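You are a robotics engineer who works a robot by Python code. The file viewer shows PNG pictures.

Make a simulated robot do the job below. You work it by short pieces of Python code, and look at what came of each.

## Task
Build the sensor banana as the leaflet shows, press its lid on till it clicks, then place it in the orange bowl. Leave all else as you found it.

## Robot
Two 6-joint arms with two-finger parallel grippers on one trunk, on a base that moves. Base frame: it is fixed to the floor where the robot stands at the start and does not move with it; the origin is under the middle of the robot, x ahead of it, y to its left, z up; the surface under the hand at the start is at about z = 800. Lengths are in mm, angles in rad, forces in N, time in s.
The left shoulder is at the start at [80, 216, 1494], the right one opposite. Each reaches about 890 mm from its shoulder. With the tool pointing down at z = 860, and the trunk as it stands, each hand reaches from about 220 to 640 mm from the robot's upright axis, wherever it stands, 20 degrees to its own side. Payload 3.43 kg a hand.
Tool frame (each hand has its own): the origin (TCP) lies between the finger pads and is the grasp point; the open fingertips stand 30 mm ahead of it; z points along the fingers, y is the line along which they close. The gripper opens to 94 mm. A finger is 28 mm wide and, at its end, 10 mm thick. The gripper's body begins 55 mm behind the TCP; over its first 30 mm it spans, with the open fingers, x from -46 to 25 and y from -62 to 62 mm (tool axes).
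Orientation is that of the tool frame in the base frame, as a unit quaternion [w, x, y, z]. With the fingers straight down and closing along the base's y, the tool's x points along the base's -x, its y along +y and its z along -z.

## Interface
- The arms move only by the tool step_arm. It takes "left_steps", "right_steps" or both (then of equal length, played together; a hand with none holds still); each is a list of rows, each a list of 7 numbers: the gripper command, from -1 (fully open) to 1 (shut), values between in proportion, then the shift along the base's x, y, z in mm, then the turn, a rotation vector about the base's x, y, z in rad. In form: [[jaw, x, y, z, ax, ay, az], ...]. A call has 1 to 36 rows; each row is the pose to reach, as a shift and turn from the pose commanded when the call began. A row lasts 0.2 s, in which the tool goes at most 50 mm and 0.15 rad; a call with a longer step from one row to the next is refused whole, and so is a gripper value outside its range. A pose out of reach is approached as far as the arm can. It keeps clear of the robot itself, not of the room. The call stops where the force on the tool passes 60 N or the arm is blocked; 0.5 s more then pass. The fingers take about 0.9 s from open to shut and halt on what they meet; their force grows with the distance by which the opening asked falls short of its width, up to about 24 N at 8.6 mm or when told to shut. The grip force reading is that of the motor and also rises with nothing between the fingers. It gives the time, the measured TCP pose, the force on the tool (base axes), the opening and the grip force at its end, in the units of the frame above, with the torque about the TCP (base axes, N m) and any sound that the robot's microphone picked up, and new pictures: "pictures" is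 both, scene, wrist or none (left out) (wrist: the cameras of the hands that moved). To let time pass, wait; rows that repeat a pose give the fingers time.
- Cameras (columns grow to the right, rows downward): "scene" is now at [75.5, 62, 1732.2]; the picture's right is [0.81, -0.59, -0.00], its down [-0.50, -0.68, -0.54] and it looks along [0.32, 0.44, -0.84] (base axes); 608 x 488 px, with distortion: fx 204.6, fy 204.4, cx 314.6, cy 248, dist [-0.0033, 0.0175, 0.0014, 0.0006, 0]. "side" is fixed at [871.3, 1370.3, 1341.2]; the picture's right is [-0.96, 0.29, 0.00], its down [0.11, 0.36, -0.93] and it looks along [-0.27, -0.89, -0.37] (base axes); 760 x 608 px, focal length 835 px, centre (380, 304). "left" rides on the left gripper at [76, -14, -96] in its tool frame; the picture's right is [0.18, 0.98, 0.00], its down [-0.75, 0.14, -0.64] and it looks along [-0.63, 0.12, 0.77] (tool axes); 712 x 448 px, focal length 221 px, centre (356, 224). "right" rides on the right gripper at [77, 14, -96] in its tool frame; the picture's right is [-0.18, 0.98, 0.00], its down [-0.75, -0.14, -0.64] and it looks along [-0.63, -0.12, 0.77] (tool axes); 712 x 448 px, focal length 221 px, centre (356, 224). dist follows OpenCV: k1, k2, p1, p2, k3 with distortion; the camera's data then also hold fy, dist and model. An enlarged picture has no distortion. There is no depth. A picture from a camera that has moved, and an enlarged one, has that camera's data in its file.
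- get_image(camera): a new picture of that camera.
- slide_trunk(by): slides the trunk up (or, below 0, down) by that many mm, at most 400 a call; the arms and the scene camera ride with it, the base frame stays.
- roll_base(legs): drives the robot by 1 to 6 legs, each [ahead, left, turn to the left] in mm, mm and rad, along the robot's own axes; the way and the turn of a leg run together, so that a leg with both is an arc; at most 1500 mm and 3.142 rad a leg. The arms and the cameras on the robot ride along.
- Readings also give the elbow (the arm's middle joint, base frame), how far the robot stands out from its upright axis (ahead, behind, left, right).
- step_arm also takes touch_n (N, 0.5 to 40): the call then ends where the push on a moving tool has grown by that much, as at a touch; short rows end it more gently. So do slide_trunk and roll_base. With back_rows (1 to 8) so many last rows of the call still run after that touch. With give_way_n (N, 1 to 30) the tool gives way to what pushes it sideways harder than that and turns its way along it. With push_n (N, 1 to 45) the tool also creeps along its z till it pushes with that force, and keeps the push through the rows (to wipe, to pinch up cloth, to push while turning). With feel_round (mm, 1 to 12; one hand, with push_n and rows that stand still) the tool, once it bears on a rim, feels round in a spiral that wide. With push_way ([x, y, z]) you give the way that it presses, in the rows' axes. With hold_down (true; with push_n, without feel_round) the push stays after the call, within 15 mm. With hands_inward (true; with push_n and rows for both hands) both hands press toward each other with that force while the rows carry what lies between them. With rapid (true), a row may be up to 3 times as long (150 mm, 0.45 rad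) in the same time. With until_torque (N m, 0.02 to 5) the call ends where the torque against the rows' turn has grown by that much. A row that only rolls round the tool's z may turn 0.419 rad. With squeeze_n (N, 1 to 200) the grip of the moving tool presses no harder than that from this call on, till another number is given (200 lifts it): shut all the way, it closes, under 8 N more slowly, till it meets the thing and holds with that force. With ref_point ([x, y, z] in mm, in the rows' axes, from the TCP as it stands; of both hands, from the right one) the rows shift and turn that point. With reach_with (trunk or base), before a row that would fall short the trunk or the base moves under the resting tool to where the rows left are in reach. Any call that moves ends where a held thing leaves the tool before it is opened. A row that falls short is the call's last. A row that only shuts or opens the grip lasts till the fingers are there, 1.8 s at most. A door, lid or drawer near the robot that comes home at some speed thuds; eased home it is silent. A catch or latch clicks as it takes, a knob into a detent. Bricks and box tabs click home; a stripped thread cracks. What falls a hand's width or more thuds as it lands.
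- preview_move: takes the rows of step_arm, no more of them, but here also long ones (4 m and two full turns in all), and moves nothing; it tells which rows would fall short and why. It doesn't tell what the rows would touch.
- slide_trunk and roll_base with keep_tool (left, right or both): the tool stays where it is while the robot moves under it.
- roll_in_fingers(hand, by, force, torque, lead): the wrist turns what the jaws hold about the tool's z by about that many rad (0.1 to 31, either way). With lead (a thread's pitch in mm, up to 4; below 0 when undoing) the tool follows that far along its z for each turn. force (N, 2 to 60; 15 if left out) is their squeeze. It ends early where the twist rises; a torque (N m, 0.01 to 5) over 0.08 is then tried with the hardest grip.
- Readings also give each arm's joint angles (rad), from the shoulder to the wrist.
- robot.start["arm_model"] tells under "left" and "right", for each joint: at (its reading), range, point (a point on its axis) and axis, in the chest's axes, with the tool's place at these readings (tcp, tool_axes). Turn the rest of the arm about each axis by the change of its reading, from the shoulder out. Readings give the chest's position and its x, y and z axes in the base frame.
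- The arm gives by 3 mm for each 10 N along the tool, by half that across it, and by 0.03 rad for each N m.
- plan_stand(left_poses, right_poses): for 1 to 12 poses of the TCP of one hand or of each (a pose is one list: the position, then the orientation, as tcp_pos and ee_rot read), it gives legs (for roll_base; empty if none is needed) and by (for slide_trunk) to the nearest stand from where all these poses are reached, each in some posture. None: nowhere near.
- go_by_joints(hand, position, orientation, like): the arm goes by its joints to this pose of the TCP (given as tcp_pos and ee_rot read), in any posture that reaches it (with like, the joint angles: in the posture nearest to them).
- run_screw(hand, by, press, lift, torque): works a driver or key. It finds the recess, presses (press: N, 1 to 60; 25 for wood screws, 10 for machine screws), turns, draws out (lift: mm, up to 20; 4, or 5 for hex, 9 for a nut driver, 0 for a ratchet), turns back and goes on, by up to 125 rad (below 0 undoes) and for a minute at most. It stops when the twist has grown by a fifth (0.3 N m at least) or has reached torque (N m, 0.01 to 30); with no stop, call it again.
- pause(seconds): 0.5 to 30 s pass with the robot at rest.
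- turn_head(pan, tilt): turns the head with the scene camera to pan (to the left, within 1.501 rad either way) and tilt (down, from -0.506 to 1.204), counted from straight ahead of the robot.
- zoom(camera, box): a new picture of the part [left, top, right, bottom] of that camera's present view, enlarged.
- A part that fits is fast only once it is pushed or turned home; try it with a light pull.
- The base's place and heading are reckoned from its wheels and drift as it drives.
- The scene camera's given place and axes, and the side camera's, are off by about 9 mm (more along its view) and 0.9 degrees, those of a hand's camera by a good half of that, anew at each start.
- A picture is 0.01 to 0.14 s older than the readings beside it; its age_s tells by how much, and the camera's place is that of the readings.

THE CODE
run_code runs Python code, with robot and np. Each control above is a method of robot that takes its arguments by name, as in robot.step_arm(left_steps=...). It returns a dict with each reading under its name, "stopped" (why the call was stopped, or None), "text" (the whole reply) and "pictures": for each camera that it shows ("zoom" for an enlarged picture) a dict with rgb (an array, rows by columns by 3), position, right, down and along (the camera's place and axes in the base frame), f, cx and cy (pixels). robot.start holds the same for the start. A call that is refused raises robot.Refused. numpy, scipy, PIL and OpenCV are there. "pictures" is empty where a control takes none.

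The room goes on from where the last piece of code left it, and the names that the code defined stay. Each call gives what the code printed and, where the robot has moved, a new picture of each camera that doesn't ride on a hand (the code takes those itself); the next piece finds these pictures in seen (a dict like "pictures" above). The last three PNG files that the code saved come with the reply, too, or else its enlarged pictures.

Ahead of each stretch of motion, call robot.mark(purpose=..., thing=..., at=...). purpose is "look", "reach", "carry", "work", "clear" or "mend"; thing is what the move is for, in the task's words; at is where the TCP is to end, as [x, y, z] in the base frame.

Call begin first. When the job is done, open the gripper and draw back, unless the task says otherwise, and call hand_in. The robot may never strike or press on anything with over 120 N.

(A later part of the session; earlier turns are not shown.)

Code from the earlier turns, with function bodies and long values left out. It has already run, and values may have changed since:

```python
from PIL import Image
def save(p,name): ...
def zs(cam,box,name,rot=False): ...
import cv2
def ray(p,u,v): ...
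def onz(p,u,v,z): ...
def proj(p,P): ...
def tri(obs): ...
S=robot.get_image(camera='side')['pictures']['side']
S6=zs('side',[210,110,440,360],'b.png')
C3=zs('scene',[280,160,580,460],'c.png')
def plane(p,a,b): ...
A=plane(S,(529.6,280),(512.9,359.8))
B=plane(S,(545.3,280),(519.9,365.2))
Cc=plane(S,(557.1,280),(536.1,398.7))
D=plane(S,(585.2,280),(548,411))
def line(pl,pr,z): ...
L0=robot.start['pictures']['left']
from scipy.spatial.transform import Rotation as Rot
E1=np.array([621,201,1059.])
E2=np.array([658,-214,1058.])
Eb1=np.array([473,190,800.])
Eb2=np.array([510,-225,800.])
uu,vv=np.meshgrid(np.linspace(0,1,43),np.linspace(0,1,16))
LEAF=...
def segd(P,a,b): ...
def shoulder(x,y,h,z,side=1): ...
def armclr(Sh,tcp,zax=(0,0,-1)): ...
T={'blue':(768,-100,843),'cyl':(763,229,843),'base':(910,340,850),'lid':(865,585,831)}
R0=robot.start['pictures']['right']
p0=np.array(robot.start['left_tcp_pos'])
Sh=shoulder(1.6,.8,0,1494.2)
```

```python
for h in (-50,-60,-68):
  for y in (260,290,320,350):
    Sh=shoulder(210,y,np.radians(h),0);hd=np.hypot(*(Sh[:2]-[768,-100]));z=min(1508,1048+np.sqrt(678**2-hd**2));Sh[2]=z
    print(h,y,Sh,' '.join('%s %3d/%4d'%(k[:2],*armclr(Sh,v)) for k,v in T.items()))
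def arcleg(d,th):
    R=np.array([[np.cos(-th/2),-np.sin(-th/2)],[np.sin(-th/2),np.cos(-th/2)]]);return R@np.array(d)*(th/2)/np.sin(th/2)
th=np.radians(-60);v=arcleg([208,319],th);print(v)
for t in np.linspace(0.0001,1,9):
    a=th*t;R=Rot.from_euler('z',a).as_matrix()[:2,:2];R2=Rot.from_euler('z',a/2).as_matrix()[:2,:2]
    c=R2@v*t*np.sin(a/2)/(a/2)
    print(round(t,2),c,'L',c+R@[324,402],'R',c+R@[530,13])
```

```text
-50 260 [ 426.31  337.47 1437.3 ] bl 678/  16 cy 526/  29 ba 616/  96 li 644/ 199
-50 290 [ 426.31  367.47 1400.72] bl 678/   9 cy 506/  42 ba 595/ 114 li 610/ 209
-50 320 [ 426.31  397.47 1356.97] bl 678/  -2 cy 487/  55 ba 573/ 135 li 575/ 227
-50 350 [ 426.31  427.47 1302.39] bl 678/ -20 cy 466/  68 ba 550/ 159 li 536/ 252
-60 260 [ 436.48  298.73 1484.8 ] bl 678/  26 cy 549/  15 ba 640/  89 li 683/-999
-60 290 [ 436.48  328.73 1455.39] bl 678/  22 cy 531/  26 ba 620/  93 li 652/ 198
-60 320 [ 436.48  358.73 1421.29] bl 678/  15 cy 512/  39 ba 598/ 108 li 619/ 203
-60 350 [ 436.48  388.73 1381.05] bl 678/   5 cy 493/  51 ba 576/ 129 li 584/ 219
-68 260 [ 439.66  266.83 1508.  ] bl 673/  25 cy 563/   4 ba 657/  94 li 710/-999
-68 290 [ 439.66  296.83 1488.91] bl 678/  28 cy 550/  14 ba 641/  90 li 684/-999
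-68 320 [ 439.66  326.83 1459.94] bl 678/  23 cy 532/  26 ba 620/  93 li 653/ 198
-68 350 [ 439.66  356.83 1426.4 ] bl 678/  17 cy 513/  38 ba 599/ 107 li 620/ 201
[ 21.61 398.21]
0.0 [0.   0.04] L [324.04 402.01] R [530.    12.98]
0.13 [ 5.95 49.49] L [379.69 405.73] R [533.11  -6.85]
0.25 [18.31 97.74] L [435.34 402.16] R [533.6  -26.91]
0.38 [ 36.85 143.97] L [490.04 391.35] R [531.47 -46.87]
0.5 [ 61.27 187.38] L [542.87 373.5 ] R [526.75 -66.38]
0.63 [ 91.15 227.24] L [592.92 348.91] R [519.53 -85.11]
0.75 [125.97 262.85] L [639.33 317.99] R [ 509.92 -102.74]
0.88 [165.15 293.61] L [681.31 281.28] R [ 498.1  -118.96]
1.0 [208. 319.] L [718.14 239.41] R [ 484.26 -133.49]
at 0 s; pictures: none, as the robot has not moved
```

```python
def quatR(q): return Rot.from_quat([q[1],q[2],q[3],q[0]])
RD=Rot.from_matrix(np.diag([-1.,1,-1]))
def Ryaw(deg): return Rot.from_euler('z',deg,degrees=True)*RD
st=dict(robot.start)
def upd(r):
    global st
    st=r; return r
def pos(): return np.array(st['left_tcp_pos'],float)
def rot(): return quatR(st['left_ee_rot'])
def yaw(): return (rot()*RD.inv()).as_rotvec(degrees=True)
def jw(w): return float(np.clip(1-2*w/94,-1,1))
def show(r):
    print('t',r['time'],'stopped',r['stopped'],'pos',r['left_tcp_pos'],'rv',yaw(),'F',r['left_force'],'T',r['left_ft_torque'],'w',r['left_gripper_width'],r['left_grip_force'],'chest',r['chest position'])
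    for l in r['text'].split('\n'):
        if not l.startswith(('time','left_','right_','trunk','robot x','stands','chest','head')): print('  >',l)
from scipy.interpolate import PchipInterpolator
def path(wps,R1=None,speed=32,wmax=0.11,nmin=3,rspan=(0,1)):
    """absolute poses along a smooth path through wps, eased at both ends"""
    P=np.array([pos()]+[np.array(w,float) for w in wps]);s=np.r_[0,np.cumsum(np.maximum(np.linalg.norm(np.diff(P,axis=0),axis=1),1e-3))]
    f=PchipInterpolator(s/s[-1],P);rv=np.zeros(3) if R1 is None else (R1*rot().inv()).as_rotvec()
    n=int(max(nmin,np.ceil(1.25*s[-1]/speed),np.ceil(1.25*np.linalg.norm(rv)/wmax/(rspan[1]-rspan[0]))))
    t=np.arange(1,n+1)/n;e=0.5*t+0.5*(3*t*t-2*t**3)
    return f(e),np.clip((e-rspan[0])/(rspan[1]-rspan[0]),0,1)[:,None]*rv
def rows(wps,R1=None,jaw=-1,**k):
    P,RV=path(wps,R1,**k);return [[jaw,*map(float,p-pos()),*map(float,r)] for p,r in zip(P,RV)]
def go(wps,R1=None,jaw=-1,call={},**k):
    r=upd(robot.step_arm(left_steps=rows(wps,R1,jaw,**k),**call));show(r);return r
robot.mark(purpose='reach',thing='metal cylinder',at=[785,333,1026])
go([(250,520,1026)],Ryaw(-30))
v=arcleg([208.4,289.2],np.radians(-60))
r=upd(robot.roll_base(legs=[[float(v[0]),float(v[1]),float(np.radians(-60))]]));print(r['text'])
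r=robot.get_image(camera='left');save(r['pictures']['left'],'a.png')
```

```text
t 1.8 stopped None pos [250.4, 519.3, 1026.4] rv [  0.     0.12 -30.02] F [0.3, -0.7, 0.2] T [0.0, 0.0, -0.02] w 94.1 0.1 chest [0.4, 0.1, 1494.2]
  > left joints allow a turn about the tool's z of: [1.396, -4.538]
time: 5.0
left_tcp_pos: [782.8, 325.5, 1028.4]
left_ee_rot: [-0.001, 0.711, 0.703, 0.0]
left_force: [0.8, 0.7, -0.1]
left_ft_torque: [-0.01, -0.02, 0.0]
left_gripper_width: 94.1
left_grip_force: 0.1
left_joint angles: [1.061, 0.021, 0.0, 1.983, -0.002, -2.005, -1.583]
left_elbow: [481.2, 325.9, 1130.8]
right_tcp_pos: [481.2, -168.4, 1064.6]
right_ee_rot: [0.0, 0.504, 0.864, 0.0]
right_force: [-1.0, -0.1, -0.6]
right_ft_torque: [-0.01, -0.01, -0.02]
right_gripper_width: 94.4
right_grip_force: 0.0
right_joint angles: [-0.471, 0.469, 0.0, 1.473, 0.0, -1.944, 0.471]
right_elbow: [225.3, 0.6, 1190.3]
trunk travel left (down, up): [-826.0, 14.0]
robot x, y, heading: [209.8, 286.4, -1.057]
stands out: [582.0, 352.0, 580.0, 362.0]
chest position: [206.3, 287.1, 1493.6]
chest axes: [[0.4921, -0.8705, 0.0002], [0.8705, 0.4921, 0.001], [-0.0009, -0.0003, 1.0]]
head pan, tilt: [0.939, 0.998]
at 5 s; pictures: scene, side, a.png
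```

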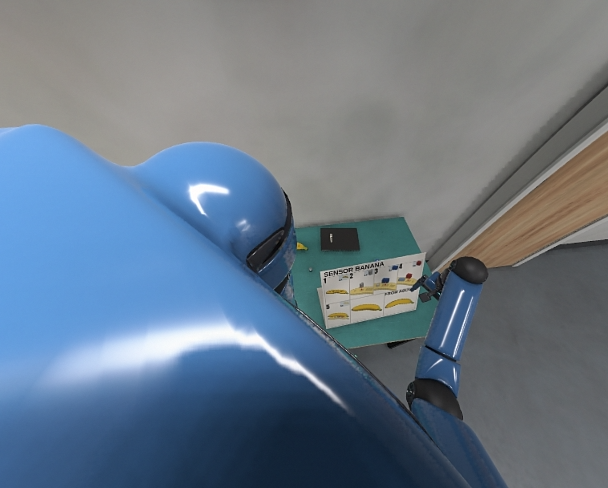

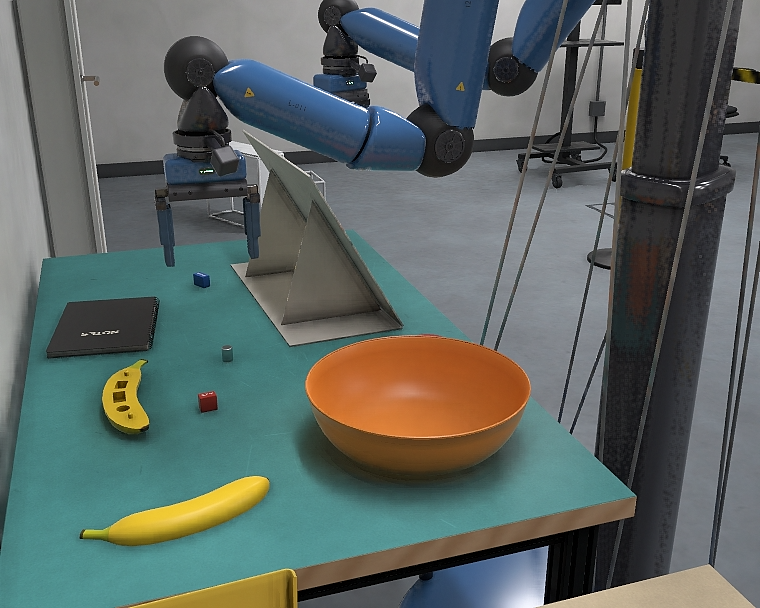

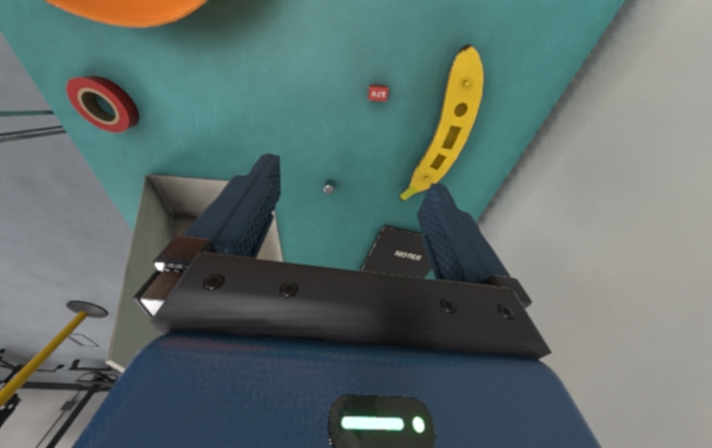

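```python
import time,pickle
VIEWS={}
def mosaic(name,k=5,rowsmax=340):
    """sharp view of the left camera: tiles stitched at k times"""
    base=robot.get_image(camera='left')['pictures']['left']
    W,H=712,448;tw,th=W/k,H/k;out=np.zeros((H*k,W*k,3),np.uint8)
    V={kk:base[kk] for kk in ('position','right','down','along')};V.update(f=base['f']*k,cx=356.*k,cy=224.*k)
    for j in range(k):
        if j*th>=rowsmax: break
        for i in range(k):
            p=robot.zoom(camera='left',box=[i*tw,j*th,(i+1)*tw,(j+1)*th])['pictures']['zoom']
            s=V['f']/p['f'];M=np.array([[s,0,V['cx']-s*p['cx']],[0,s,V['cy']-s*p['cy']]])
            M[:,2]+=0.5*s-0.5
            w=cv2.warpAffine(p['rgb'],M,(W*k,H*k),flags=cv2.INTER_LINEAR,borderMode=cv2.BORDER_REPLICATE)
            out[j*H:(j+1)*H,i*W:(i+1)*W]=w[j*H:(j+1)*H,i*W:(i+1)*W]
    V['rgb']=out;V['tcp']=pos();V['R']=rot();VIEWS[name]=V;return V
t0=time.time();V=mosaic('v0');print(time.time()-t0)
def crop(V,c,half,name,scale=None,marks=(),grid=True):
    hx,hy=(half,half) if np.isscalar(half) else half
    x0,y0=int(c[0]-hx),int(c[1]-hy);scale=scale or 450/max(hx,hy)
    M=np.array([[scale,0,-x0*scale+0.5*scale-0.5],[0,scale,-y0*scale+0.5*scale-0.5]])
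    im=cv2.warpAffine(V['rgb'],M,(int(2*hx*scale),int(2*hy*scale)),flags=cv2.INTER_CUBIC).copy()
    for m in marks:
        m=np.atleast_2d(m);q=(m-[x0,y0])*scale-0.5
        if len(q)==1: cv2.drawMarker(im,tuple(np.round(q[0]).astype(int).tolist()),(255,0,255),cv2.MARKER_CROSS,12,1)
        else: cv2.polylines(im,[np.round(q*16).astype(np.int32)],True,(255,0,255),1,cv2.LINE_AA,4)
    Image.fromarray(im).save(name);print(name,'origin',x0,y0,'scale',scale)
    return lambda u,v:(x0+u/scale,y0+v/scale)
Image.fromarray(V['rgb']).resize((1424,896)).save('a.png')
cA=crop(V,(2050,620),(450,450),'b.png')
zs('scene',[310,245,435,335],'c.png')
```

```text
34.91151690483093
b.png origin 1600 170 scale 1.0
at 5 s; pictures: a.png, b.png, c.png
```

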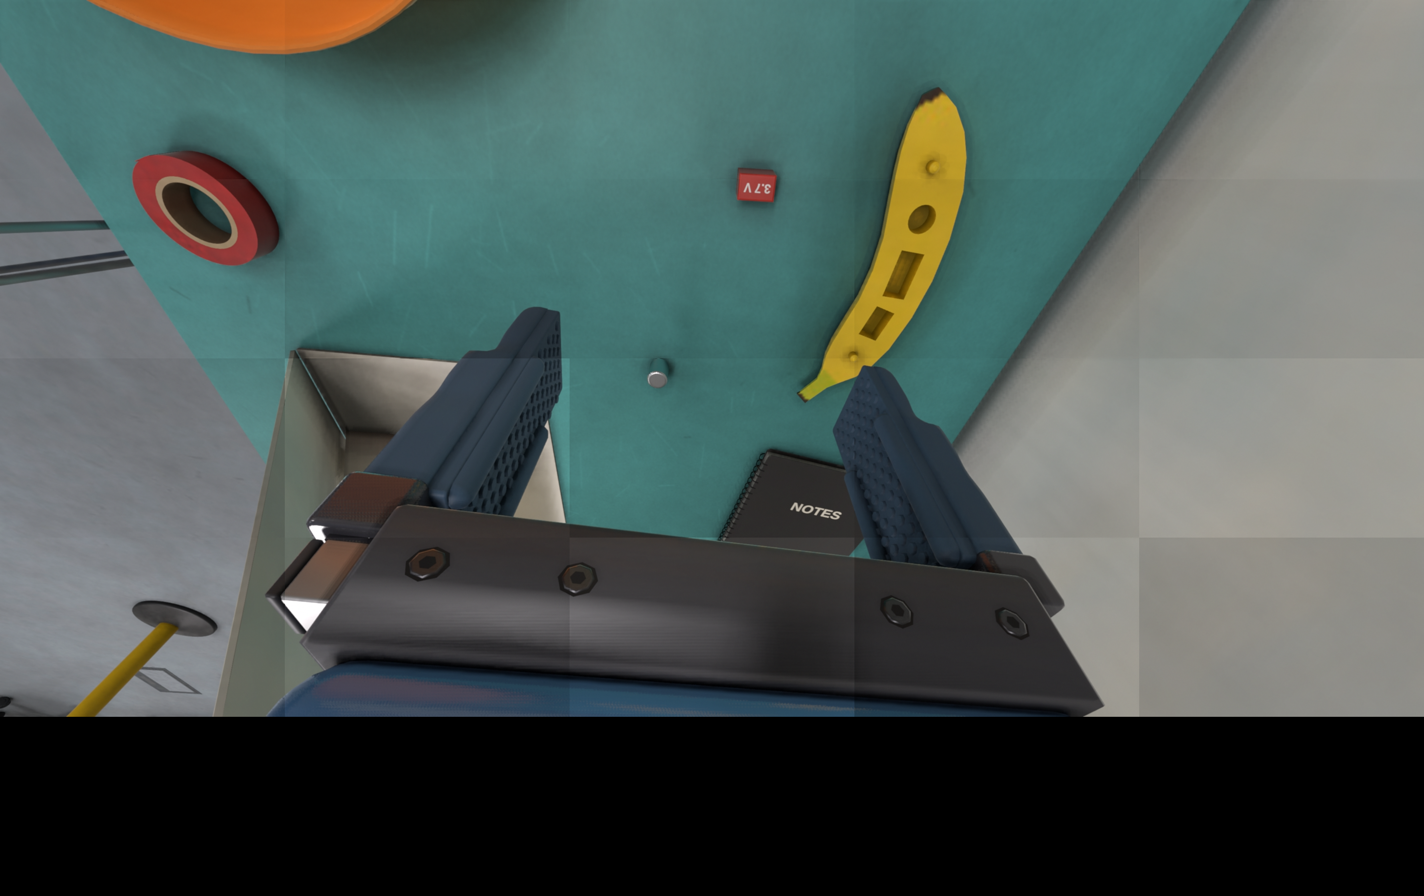

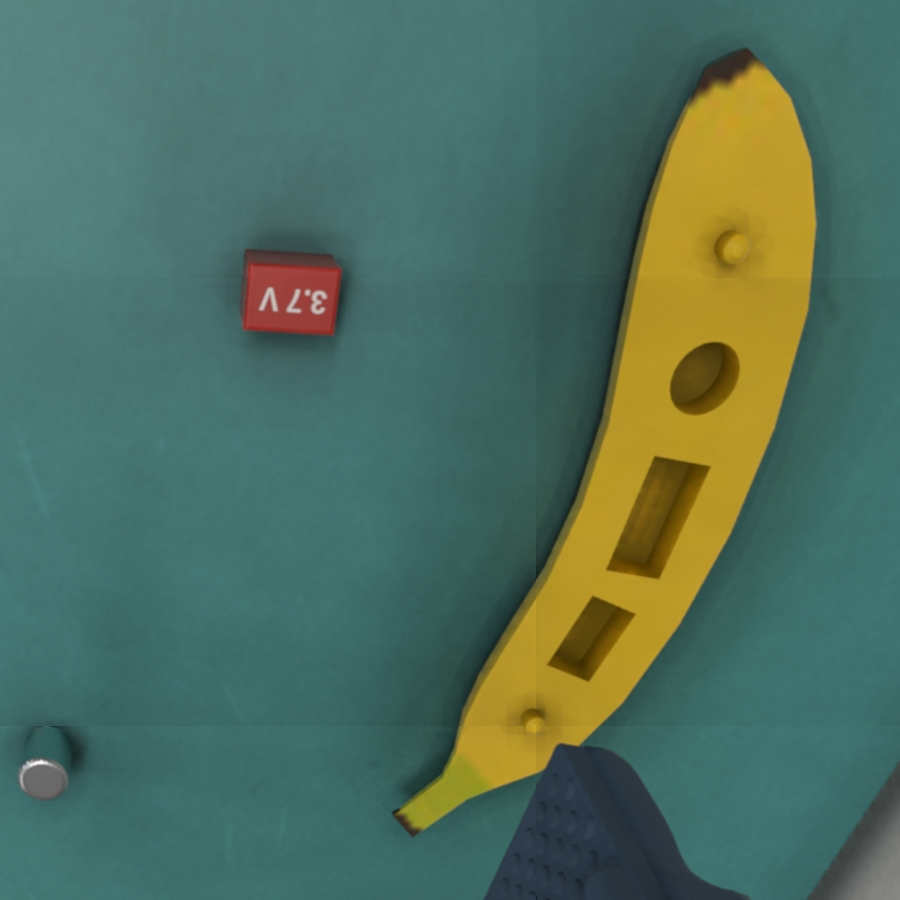

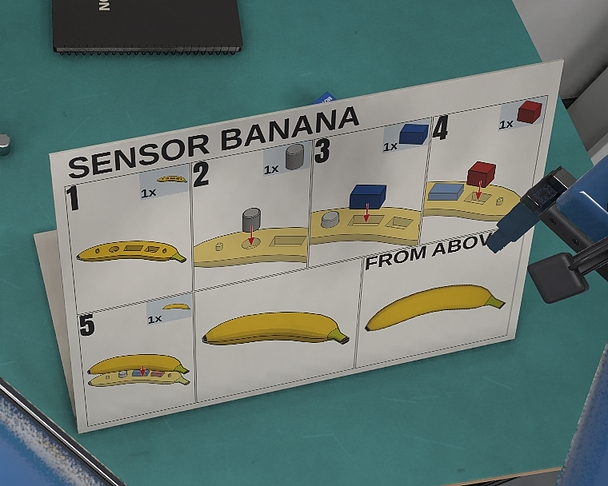

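```python
V0=VIEWS['v0']
o0={'b1':cA(709.5,466),'b2':cA(655.5,456.5),'b3':cA(607,570),'b4':cA(659,578),'r1':cA(635.5,613.5),'r2':cA(593.5,596),'r3':cA(547.5,664.5),'r4':cA(589.5,681.5),'round':cA(705,378.5)}
for k,uv in o0.items(): print(k,onz(V0,*uv,816))
print('cyl',onz(V0,*cA(44,779),821))
print('red',np.array([onz(V0,*cA(*uv),821) for uv in [(249,263),(342,267),(335,335),(243,330)]]))
def toolcam(V):
    R=V['R'].inv();T={k:R.apply(V[k]) for k in('right','down','along')};T['position']=R.apply(V['position']-V['tcp'])
    T.update(f=V['f'],cx=V['cx'],cy=V['cy']);return T
TC=toolcam(V0);print(TC)
def fing(T,w): return [proj(T,np.array([[14,s*w/2,30],[14,s*(w/2+10),30],[-14,s*(w/2+10),30],[-14,s*w/2,30]])) for s in(-1,1)]
f=fing(TC,94.1)
cL=crop(V0,f[0].mean(0),180,'a.png',marks=f);cR=crop(V0,f[1].mean(0),180,'b.png',marks=f)
crop(V0,cA(640,530),200,'c.png',marks=[np.array([o0[k] for k in('b1','b2','b3','b4')]),np.array([o0[k] for k in('r1','r2','r3','r4')]),o0['round']])
```

```text
b1 [924.2  338.27 816.  ]
b2 [908.97 338.02 816.  ]
b3 [909.06 307.11 816.  ]
b4 [924.56 307.51 816.  ]
r1 [922.54 296.51 816.  ]
r2 [908.4  299.31 816.  ]
r3 [903.5  277.03 816.  ]
r4 [918.13 274.02 816.  ]
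round [912.96 357.82 816.  ]
cyl [759.02 214.35 821.  ]
red [[793.13 362.93 821.  ]
 [814.92 365.96 821.  ]
 [817.04 351.83 821.  ]
 [794.68 348.98 821.  ]]
{'right': array([ 0.18,  0.98, -0.  ]), 'down': array([-0.75,  0.14, -0.64]), 'along': array([-0.63,  0.12,  0.77]), 'position': array([ 76.78, -13.9 , -95.77]), 'f': 1103.5, 'cx': 1780.0, 'cy': 1120.0}
a.png origin 1192 709 scale 2.5
b.png origin 1967 835 scale 2.5
c.png origin 2040 500 scale 2.25
at 5 s; pictures: a.png, b.png, c.png
```

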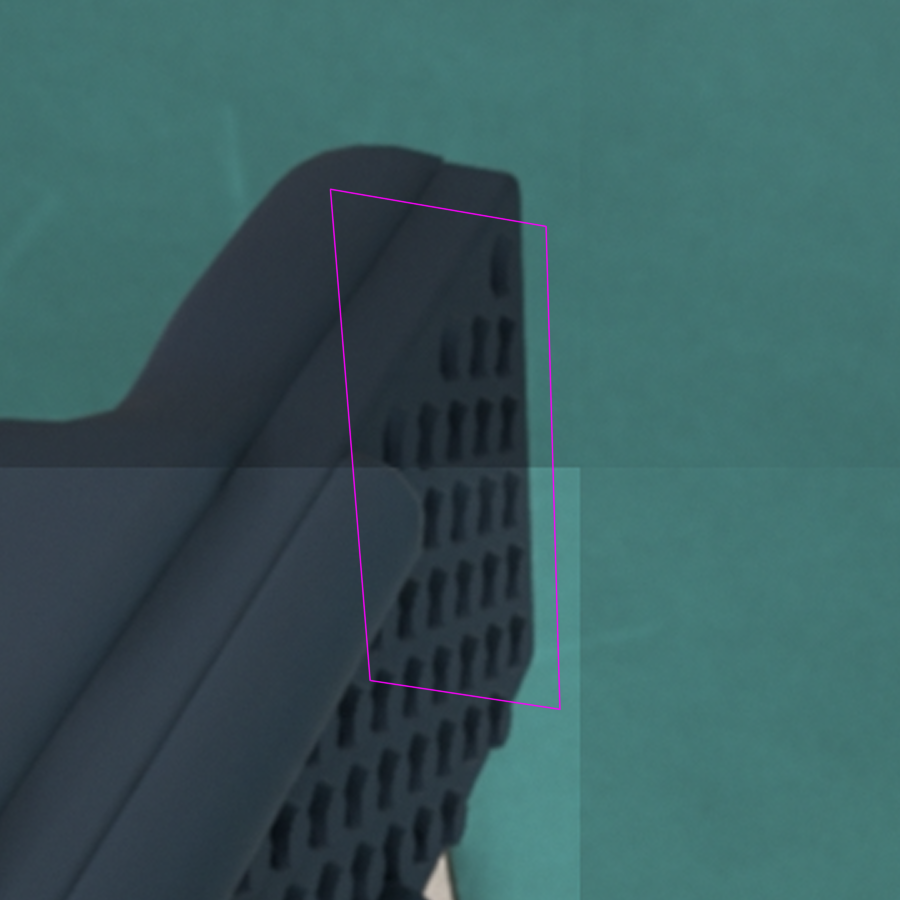

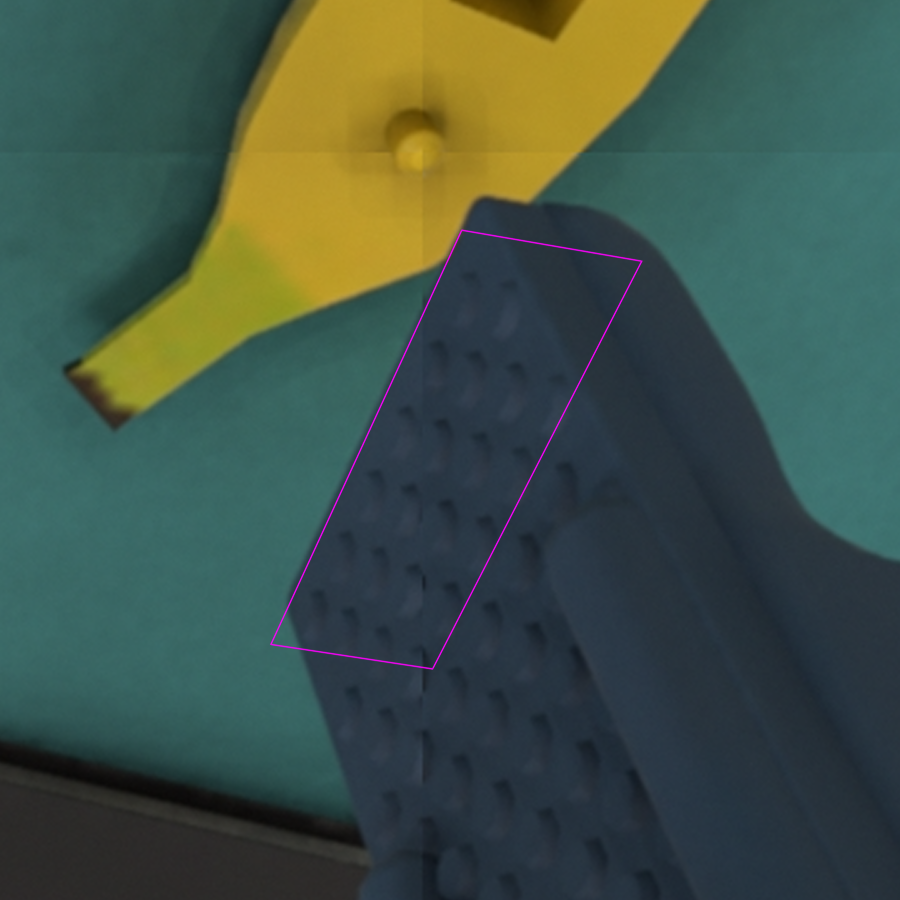

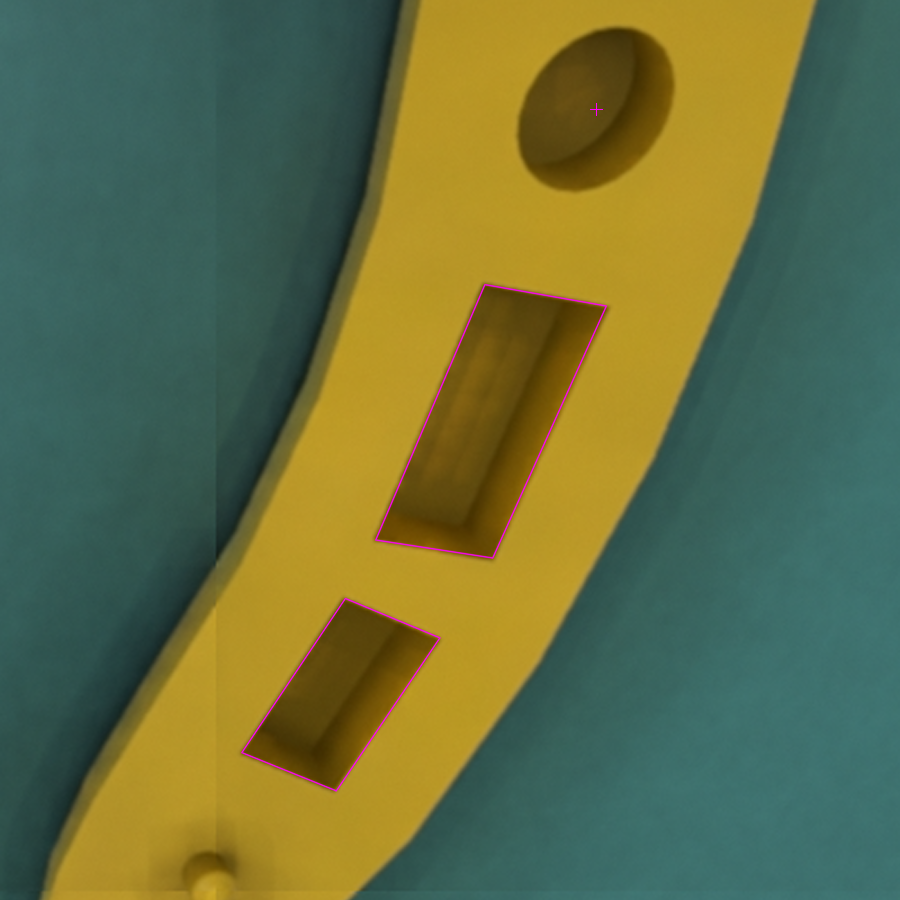

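```python
fobs={'Ln':cL(521,174),'Lf':cL(535,662),'Rn':cR(478,194),'Rf':cR(286,606)}
Cn=zs('scene',[310,245,435,335],'c.png')
Ln=zs('left',[80,160,300,380],'a.png')
for z in(1055,1060,1065):print(z,onz(Cn,50,152,z),onz(Cn,563,60,z))
print('bottom',onz(Cn,78,433,802),onz(Cn,516,339,802),'by left',onz(V0,297*2.5,350*2.5,802))
print('blue corner',onz(Cn,326,91,822),'cyl',onz(Cn,1,140,821))
Sn=zs('side',[130,20,500,290],'b.png')
```

```text
1055 [ 628.94  192.73 1055.  ] [ 661.83 -224.38 1055.  ]
1060 [ 626.49  193.17 1060.  ] [ 659.14 -220.87 1060.  ]
1065 [ 624.05  193.61 1065.  ] [ 656.45 -217.35 1065.  ]
bottom [476.25 182.16 802.  ] [ 510.76 -234.54  802.  ] by left [470.3  179.51 802.  ]
blue corner [ 779.42 -125.27  822.  ] cyl [762.61 220.1  821.  ]
at 5 s; pictures: c.png, a.png, b.png
```

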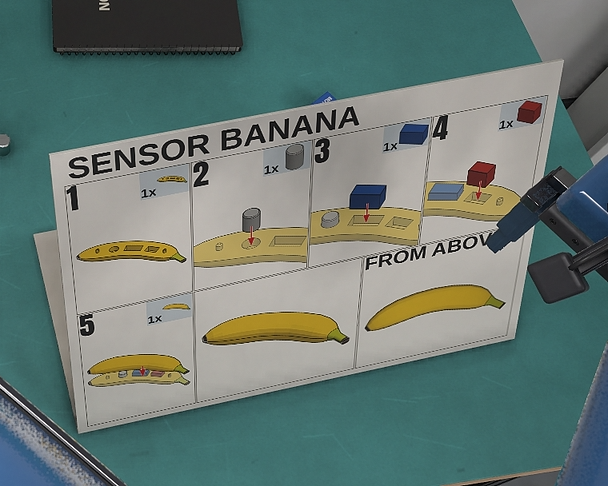

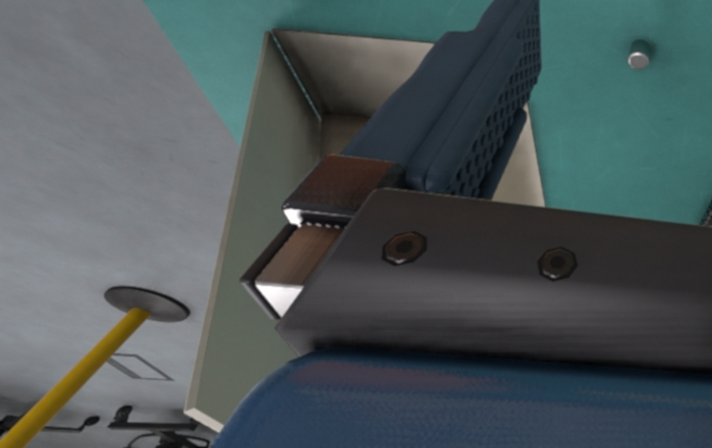

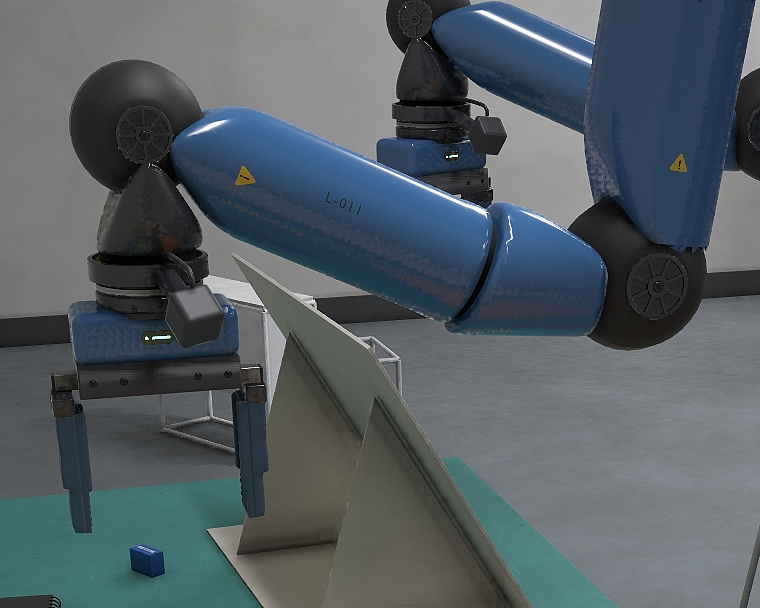

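```python
print(tri([(Ln,186,411),(Cn,50,152)]))
def setleaf(E1,E2,Eb1,Eb2):
    global LEAF
    E1,E2,Eb1,Eb2=map(lambda a:np.array(a,float),(E1,E2,Eb1,Eb2))
    uu,vv=np.meshgrid(np.linspace(0,1,85),np.linspace(0,1,16))
    LEAF=((E1*(1-uu[...,None])+E2*uu[...,None])*(1-vv[...,None])+(Eb1*(1-uu[...,None])+Eb2*uu[...,None])*vv[...,None]).reshape(-1,3)
setleaf((624,190,1061),(658,-226,1061),(473,180,800),(509,-236,800))
def SH(): return np.array(st['chest position'])+np.array(st['chest axes']).T@[79.7,215.5,0.2]
print(SH(),[armclr(SH(),(759,214,z)) for z in(950,885,844)])
robot.mark(purpose='reach',thing='metal cylinder',at=[759,214,844])
go([(765,240,950),(759,216,885)],Ryaw(-90),jaw=jw(46))
print(st['left_elbow'])
def view(name,centers,k=5):
    """sharp view, only the tiles round the given world points"""
    base=robot.get_image(camera='left')['pictures']['left'];W,H=712,448
    V={kk:base[kk] for kk in ('position','right','down','along')};V.update(f=base['f']*k,cx=356.*k,cy=224.*k)
    out=cv2.resize(base['rgb'],(W*k,H*k),interpolation=cv2.INTER_CUBIC)
    for c in centers:
        u,v=proj(base,c) if len(c)==3 else c
        tw,th=W/k,H/k;x0=float(np.clip(u-tw/2,0,W-tw));y0=float(np.clip(v-th/2,0,H-th))
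        p=robot.zoom(camera='left',box=[x0,y0,x0+tw,y0+th])['pictures']['zoom']
        s=V['f']/p['f'];M=np.array([[s,0,V['cx']-s*p['cx']],[0,s,V['cy']-s*p['cy']]]);M[:,2]+=0.5*s-0.5
        w=cv2.warpAffine(p['rgb'],M,(W*k,H*k),flags=cv2.INTER_LINEAR)
        m=cv2.warpAffine(np.full(p['rgb'].shape[:2],255,np.uint8),M,(W*k,H*k))==255
        out[m]=w[m]
    V['rgb']=out;V['tcp']=pos();V['R']=rot();V['w']=st['left_gripper_width'];VIEWS[name]=V;return V
V1=view('v1',[(759,214,815),(345,180),(912,290,816)])
Image.fromarray(V1['rgb']).resize((1424,896)).save('a.png');print(toolcam(V1))
```

```text
(array([ 623.15,  193.96, 1066.1 ]), [0.41, 0.41])
[ 433.11  323.77 1494.03] [(np.float64(482.90148841287163), np.float64(53.58807890215621)), (np.float64(530.5590774940778), np.float64(30.535847960310747)), (np.float64(562.4095596550318), np.float64(24.068561237292286))]
t 7.1 stopped None pos [759.9, 216.7, 883.6] rv [  0.13  -0.13 -89.68] F [-0.3, 0.6, 0.2] T [0.02, 0.02, 0.0] w 46.3 0.1 chest [209.6, 287.8, 1493.8]
  > left joints allow a turn about the tool's z of: [1.745, -4.189]
[459.0, 315.7, 1131.1]
{'right': array([0.18, 0.98, 0.  ]), 'down': array([-0.75,  0.14, -0.64]), 'along': array([-0.63,  0.12,  0.77]), 'position': array([ 77.78, -13.49, -95.44]), 'f': 1103.5, 'cx': 1780.0, 'cy': 1120.0}
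at 7 s; pictures: scene, side, a.png
```

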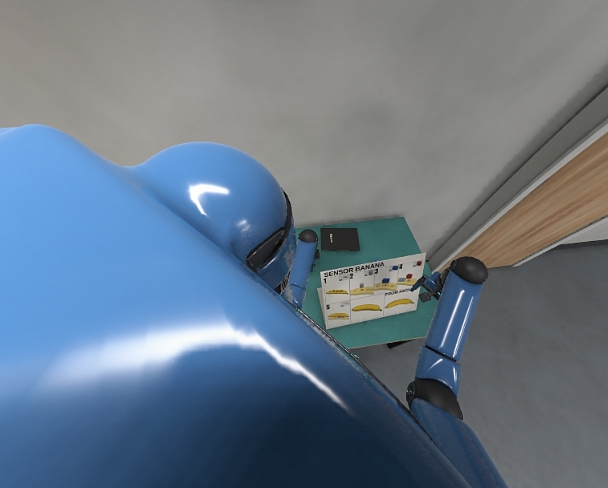

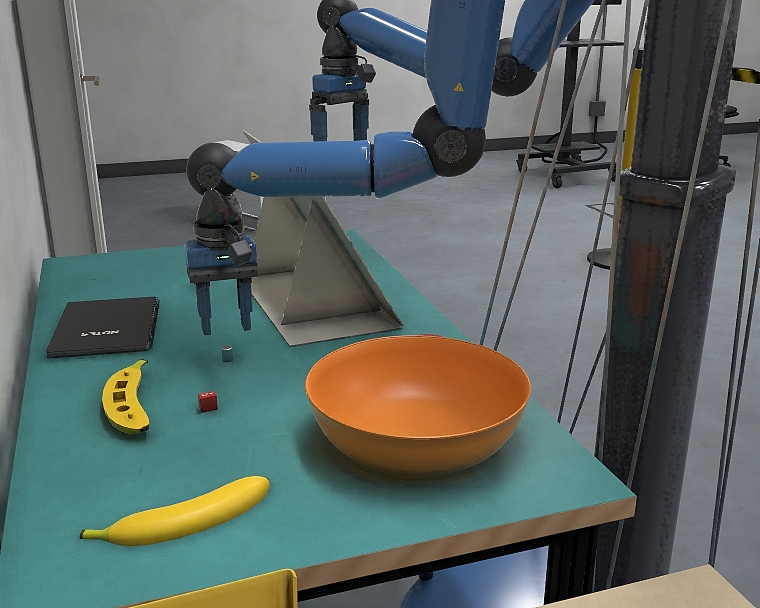

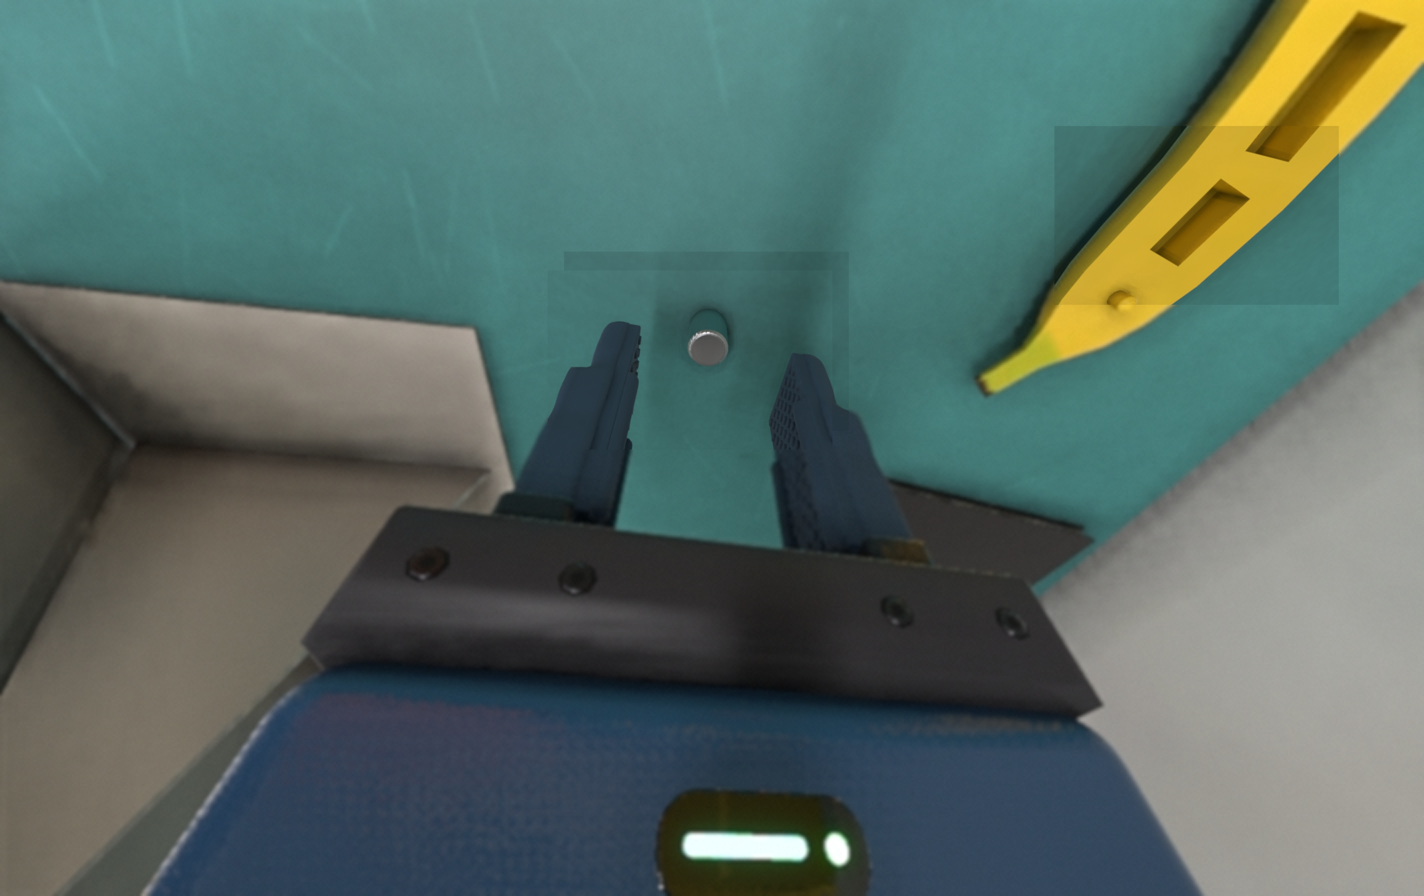

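```python
c1=crop(V1,(1780,920),(300,180),'a.png',scale=2.4)
c2=crop(V1,(3000,520),(260,220),'b.png',scale=2.4)
c3=crop(V0,cA(44,779),60,'c.png',scale=5)
```

```text
a.png origin 1480 740 scale 2.4
b.png origin 2740 300 scale 2.4
c.png origin 1584 889 scale 5
at 7 s; pictures: a.png, b.png, c.png
```

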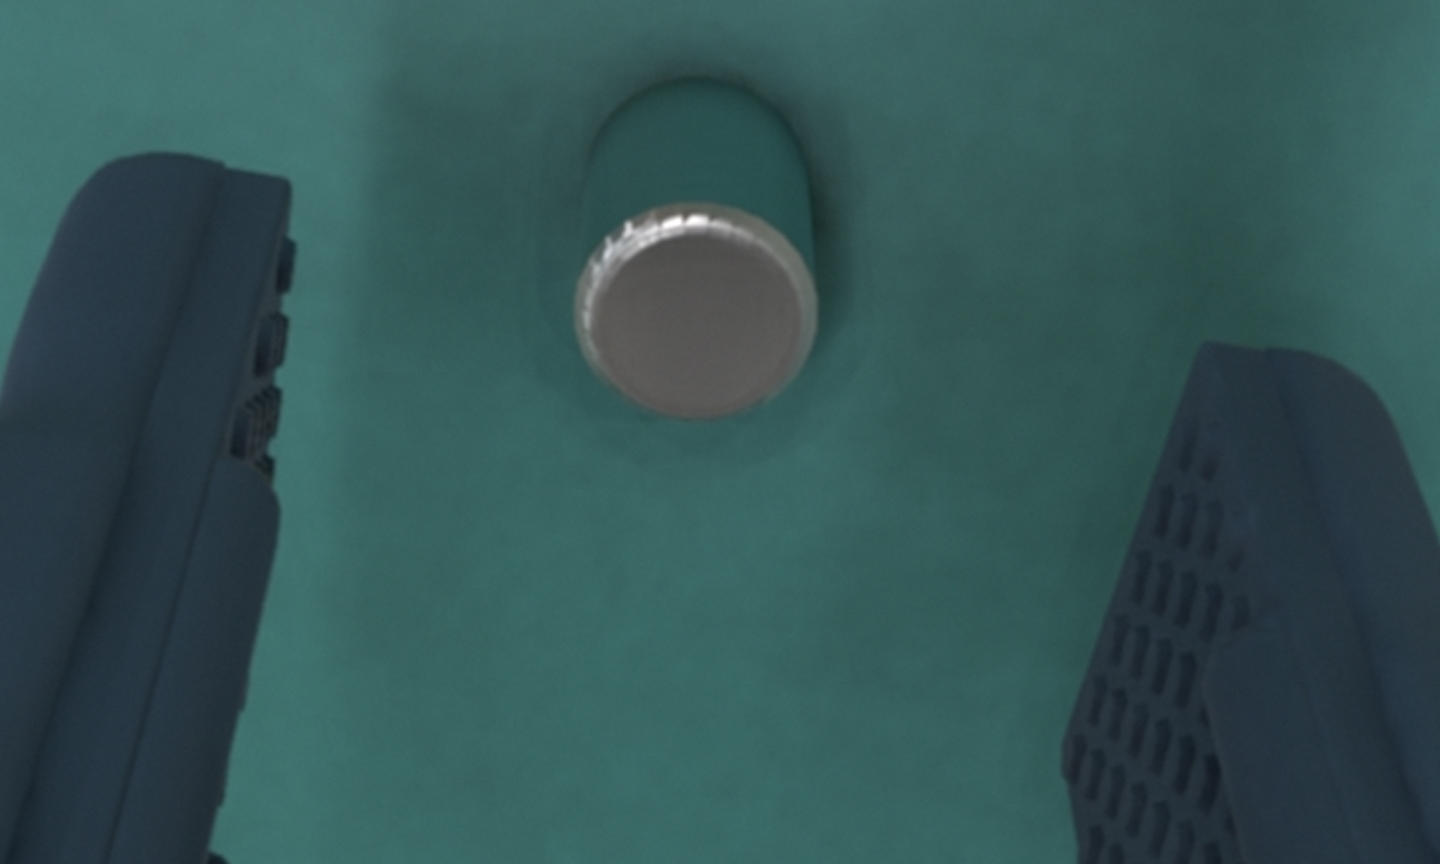

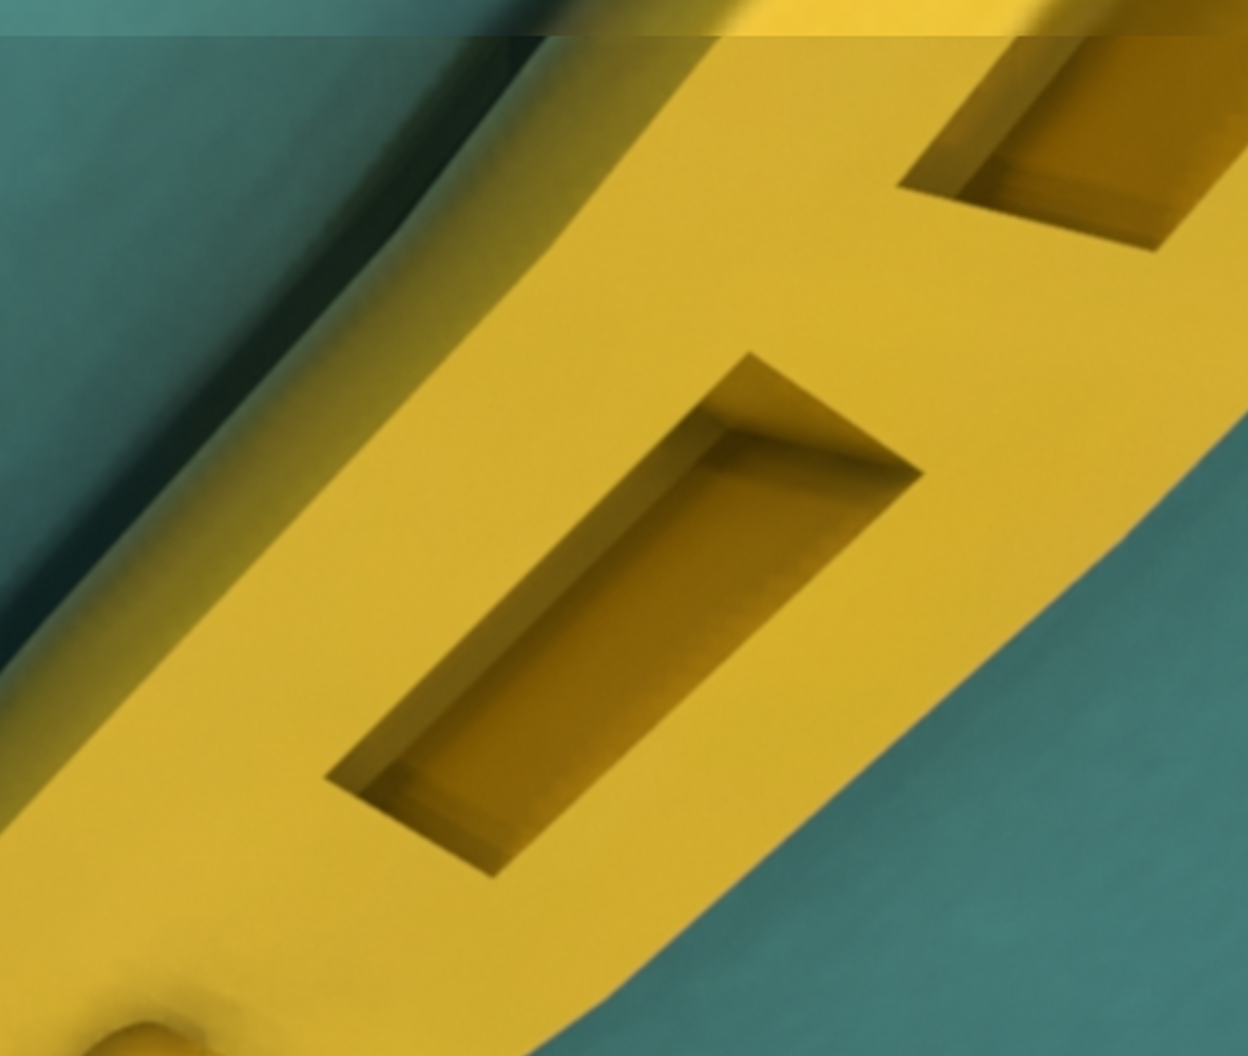

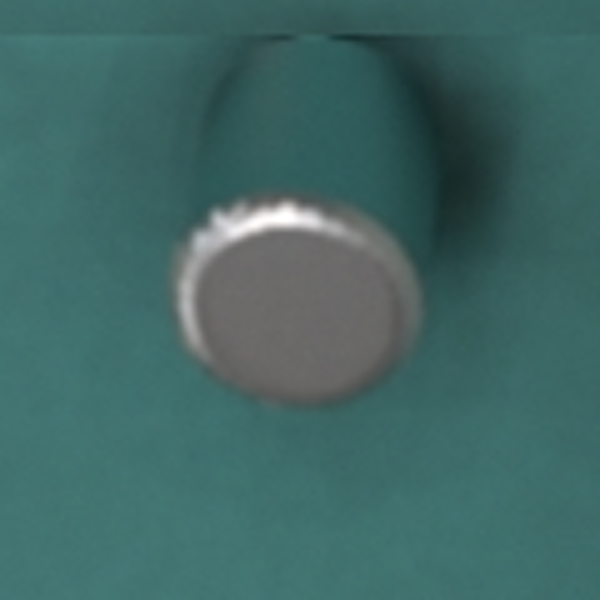

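```python
from scipy.optimize import least_squares
OBS=[('v0',k,np.array(v)) for k,v in o0.items() if k!='round']+[('v0','cyl',np.array(c3(298,315)))]
OBS+=[('v1',k,np.array(v)) for k,v in {'b3':c2(896,186),'b4':c2(1156,252),'r2':c2(749,351),'r1':c2(925,473),'r3':c2(323,777),'r4':c2(493,879),'cyl':c1(696,326)}.items()]
FOBS=[(94.1,1,-1,fobs['Ln']),(94.1,-1,-1,fobs['Lf']),(94.1,1,1,fobs['Rn']),(94.1,-1,1,fobs['Rf']),(46.3,1,-1,c1(291,178)),(46.3,1,1,c1(1203,340)),(46.3,-1,1,c1(1060,758))]
PLANE={'b1','b2','b3','b4','r1','r2','r3','r4'}
def camR(V):
    M=np.array([V['right'],V['down'],V['along']]).T;return Rot.from_matrix(M)
def nominal():
    Ts=[toolcam(V) for V in VIEWS.values()]
    return np.mean([T['position'] for T in Ts],0),Rot.concatenate([camR(T) for T in Ts]).mean()
def mk(p,R,V):
    M=R.as_matrix();return dict(position=p,right=M[:,0],down=M[:,1],along=M[:,2],f=V['f'],cx=V['cx'],cy=V['cy'],rgb=V.get('rgb'))
CAL={}
def corr(V,d=None,e=np.zeros(6)):
    d=CAL['d'] if d is None else d;R=camR(V)
    return mk(V['position']+R.apply(d[:3])+e[:3],Rot.from_rotvec(e[3:])*R*Rot.from_rotvec(d[3:]),V)
def tcam(V=None,d=None):
    pn,Rn=CAL['nom'];V=V or V0;return corr(mk(pn,Rn,V),d)
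def toolpose(V):
    pn,Rn=CAL['nom'];R=camR(V)*Rn.inv();return V['position']-R.apply(pn),R
def BA(sp=0.3,sr=0.0007,verbose=True):
    CAL['nom']=nominal();names=sorted({k for _,k,_ in OBS if sum(kk==k for _,kk,_ in OBS)>1});vs=sorted({v for v,_,_ in OBS})
    X0=[tri([(VIEWS[v],*uv) for v,kk,uv in OBS if kk==k])[0] for k in names]
    def un(x): return x[:6],x[6:9],x[9:9+6*len(vs)].reshape(-1,6),x[9+6*len(vs):].reshape(-1,3)
    def res(x):
        d,g,E,X=un(x);r=[d[:3]/3,d[3:]/0.006,[(g[0]-14)/0.5,(g[1]-0.5)/0.6],E[:,:3].ravel()/sp,E[:,3:].ravel()/sr]
        cams={v:corr(VIEWS[v],d,E[i]) for i,v in enumerate(vs)};T=tcam(d=d)
        r.append([(X[i][2]-g[2])/0.15 for i,k in enumerate(names) if k in PLANE])
        for w,sx,sy,uv in FOBS: r.append((proj(T,[sx*g[0],sy*(w/2+g[1]),30])-uv)/2.0)
        for v,k,uv in OBS:
            if k in names: r.append((proj(cams[v],X[names.index(k)])-uv)/0.7)
        return np.concatenate(r)
    s=least_squares(res,np.r_[np.zeros(6),14,0.5,816,np.zeros(6*len(vs)),np.ravel(X0)],x_scale='jac')
    d,g,E,X=un(s.x);sd=np.sqrt(np.diag(np.linalg.inv(s.jac.T@s.jac)))
    CAL.update(d=d,g=g,E=dict(zip(vs,E)),X=dict(zip(names,X)))
    if verbose:
        print('d',d[:3],np.degrees(d[3:]),'sd',sd[:3],np.degrees(sd[3:6]),'g',g,sd[6:9],'chi2',2*s.cost,len(s.fun)-len(s.x))
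        for v,e in zip(vs,E):print(v,e[:3],np.degrees(e[3:]))
        for k,x in zip(names,X):print(k,x)
BA()
print(toolpose(V1)[0],pos())
K1=corr(V1,e=CAL['E']['v1']);zc=CAL['X']['cyl'][2]
print('dia',np.linalg.norm(onz(K1,*c1(575,310),zc-1)-onz(K1,*c1(818,310),zc-1)))
for z in(798,800,802):print(z,onz(K1,*c1(695,76),z))
```

```text
d [-0.01  2.44  0.94] [-0.07  0.07 -0.18] sd [0.54 0.44 1.01] [0.15 0.19 0.13] g [ 13.89   0.83 819.9 ] [0.15 0.27 1.23] chi2 9.61230006532101 26
v0 [-0.    0.01 -0.01] [0.   0.   0.01]
v1 [ 0.   -0.01  0.01] [-0.   -0.   -0.01]
b3 [908.04 305.68 819.86]
b4 [923.67 305.89 819.89]
cyl [759.97 212.86 826.28]
r1 [921.63 295.28 819.96]
r2 [907.33 298.2  819.91]
r3 [902.71 275.87 819.89]
r4 [917.18 272.88 819.86]
[759.89 217.2  883.4 ] [759.9 216.7 883.6]
dia 15.560458895107963
798 [758.87 217.45 798.  ]
800 [758.73 218.27 800.  ]
802 [758.59 219.09 802.  ]
at 7 s; pictures: none, as the robot has not moved
```

```python
def zon(cam,uv,P):
    o,d=ray(cam,*uv);t=((P[:2]-o[:2])@d[:2])/(d[:2]@d[:2]);q=o+t*d;return q[2],np.linalg.norm(q[:2]-P[:2])
print('red pocket floor',zon(K1,c2(730,428),CAL['X']['r1']))
K0=corr(V0,e=CAL['E']['v0']);cc=lambda u,v:(2040+u/2.25,500+v/2.25)
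print('blue floor',zon(K0,cc(461,523),CAL['X']['b4']),'red floor',zon(K0,cc(312,750),CAL['X']['r4']))
tg=np.array([760.0,212.9,848.8])+pos()-toolpose(V1)[0]
rw=rows([tg],Ryaw(-90),jw(30),speed=16)
rw+= [[1]+rw[-1][1:]]
r=upd(robot.step_arm(left_steps=rw));show(r)
V2=view('v2',[(350,195)])
c4=crop(V2,(1750,970),(300,200),'a.png',scale=2.2)
zs('side',[190,300,270,380],'b.png')
```

```text
red pocket floor (np.float64(808.0637978942965), np.float64(0.027578121289284684))
blue floor (np.float64(807.4056262190704), np.float64(0.05078120617266098)) red floor (np.float64(807.7980547864383), np.float64(0.1693144662537488))
t 8.7 stopped None pos [760.4, 211.9, 849.1] rv [  0.     0.25 -90.16] F [-0.1, 0.4, 0.8] T [-0.01, -0.01, 0.0] w 14.8 24.1 chest [209.5, 287.9, 1493.7]
  > left joints allow a turn about the tool's z of: [1.745, -4.189]
a.png origin 1450 770 scale 2.2
at 9 s; pictures: scene, side, a.png, b.png
```

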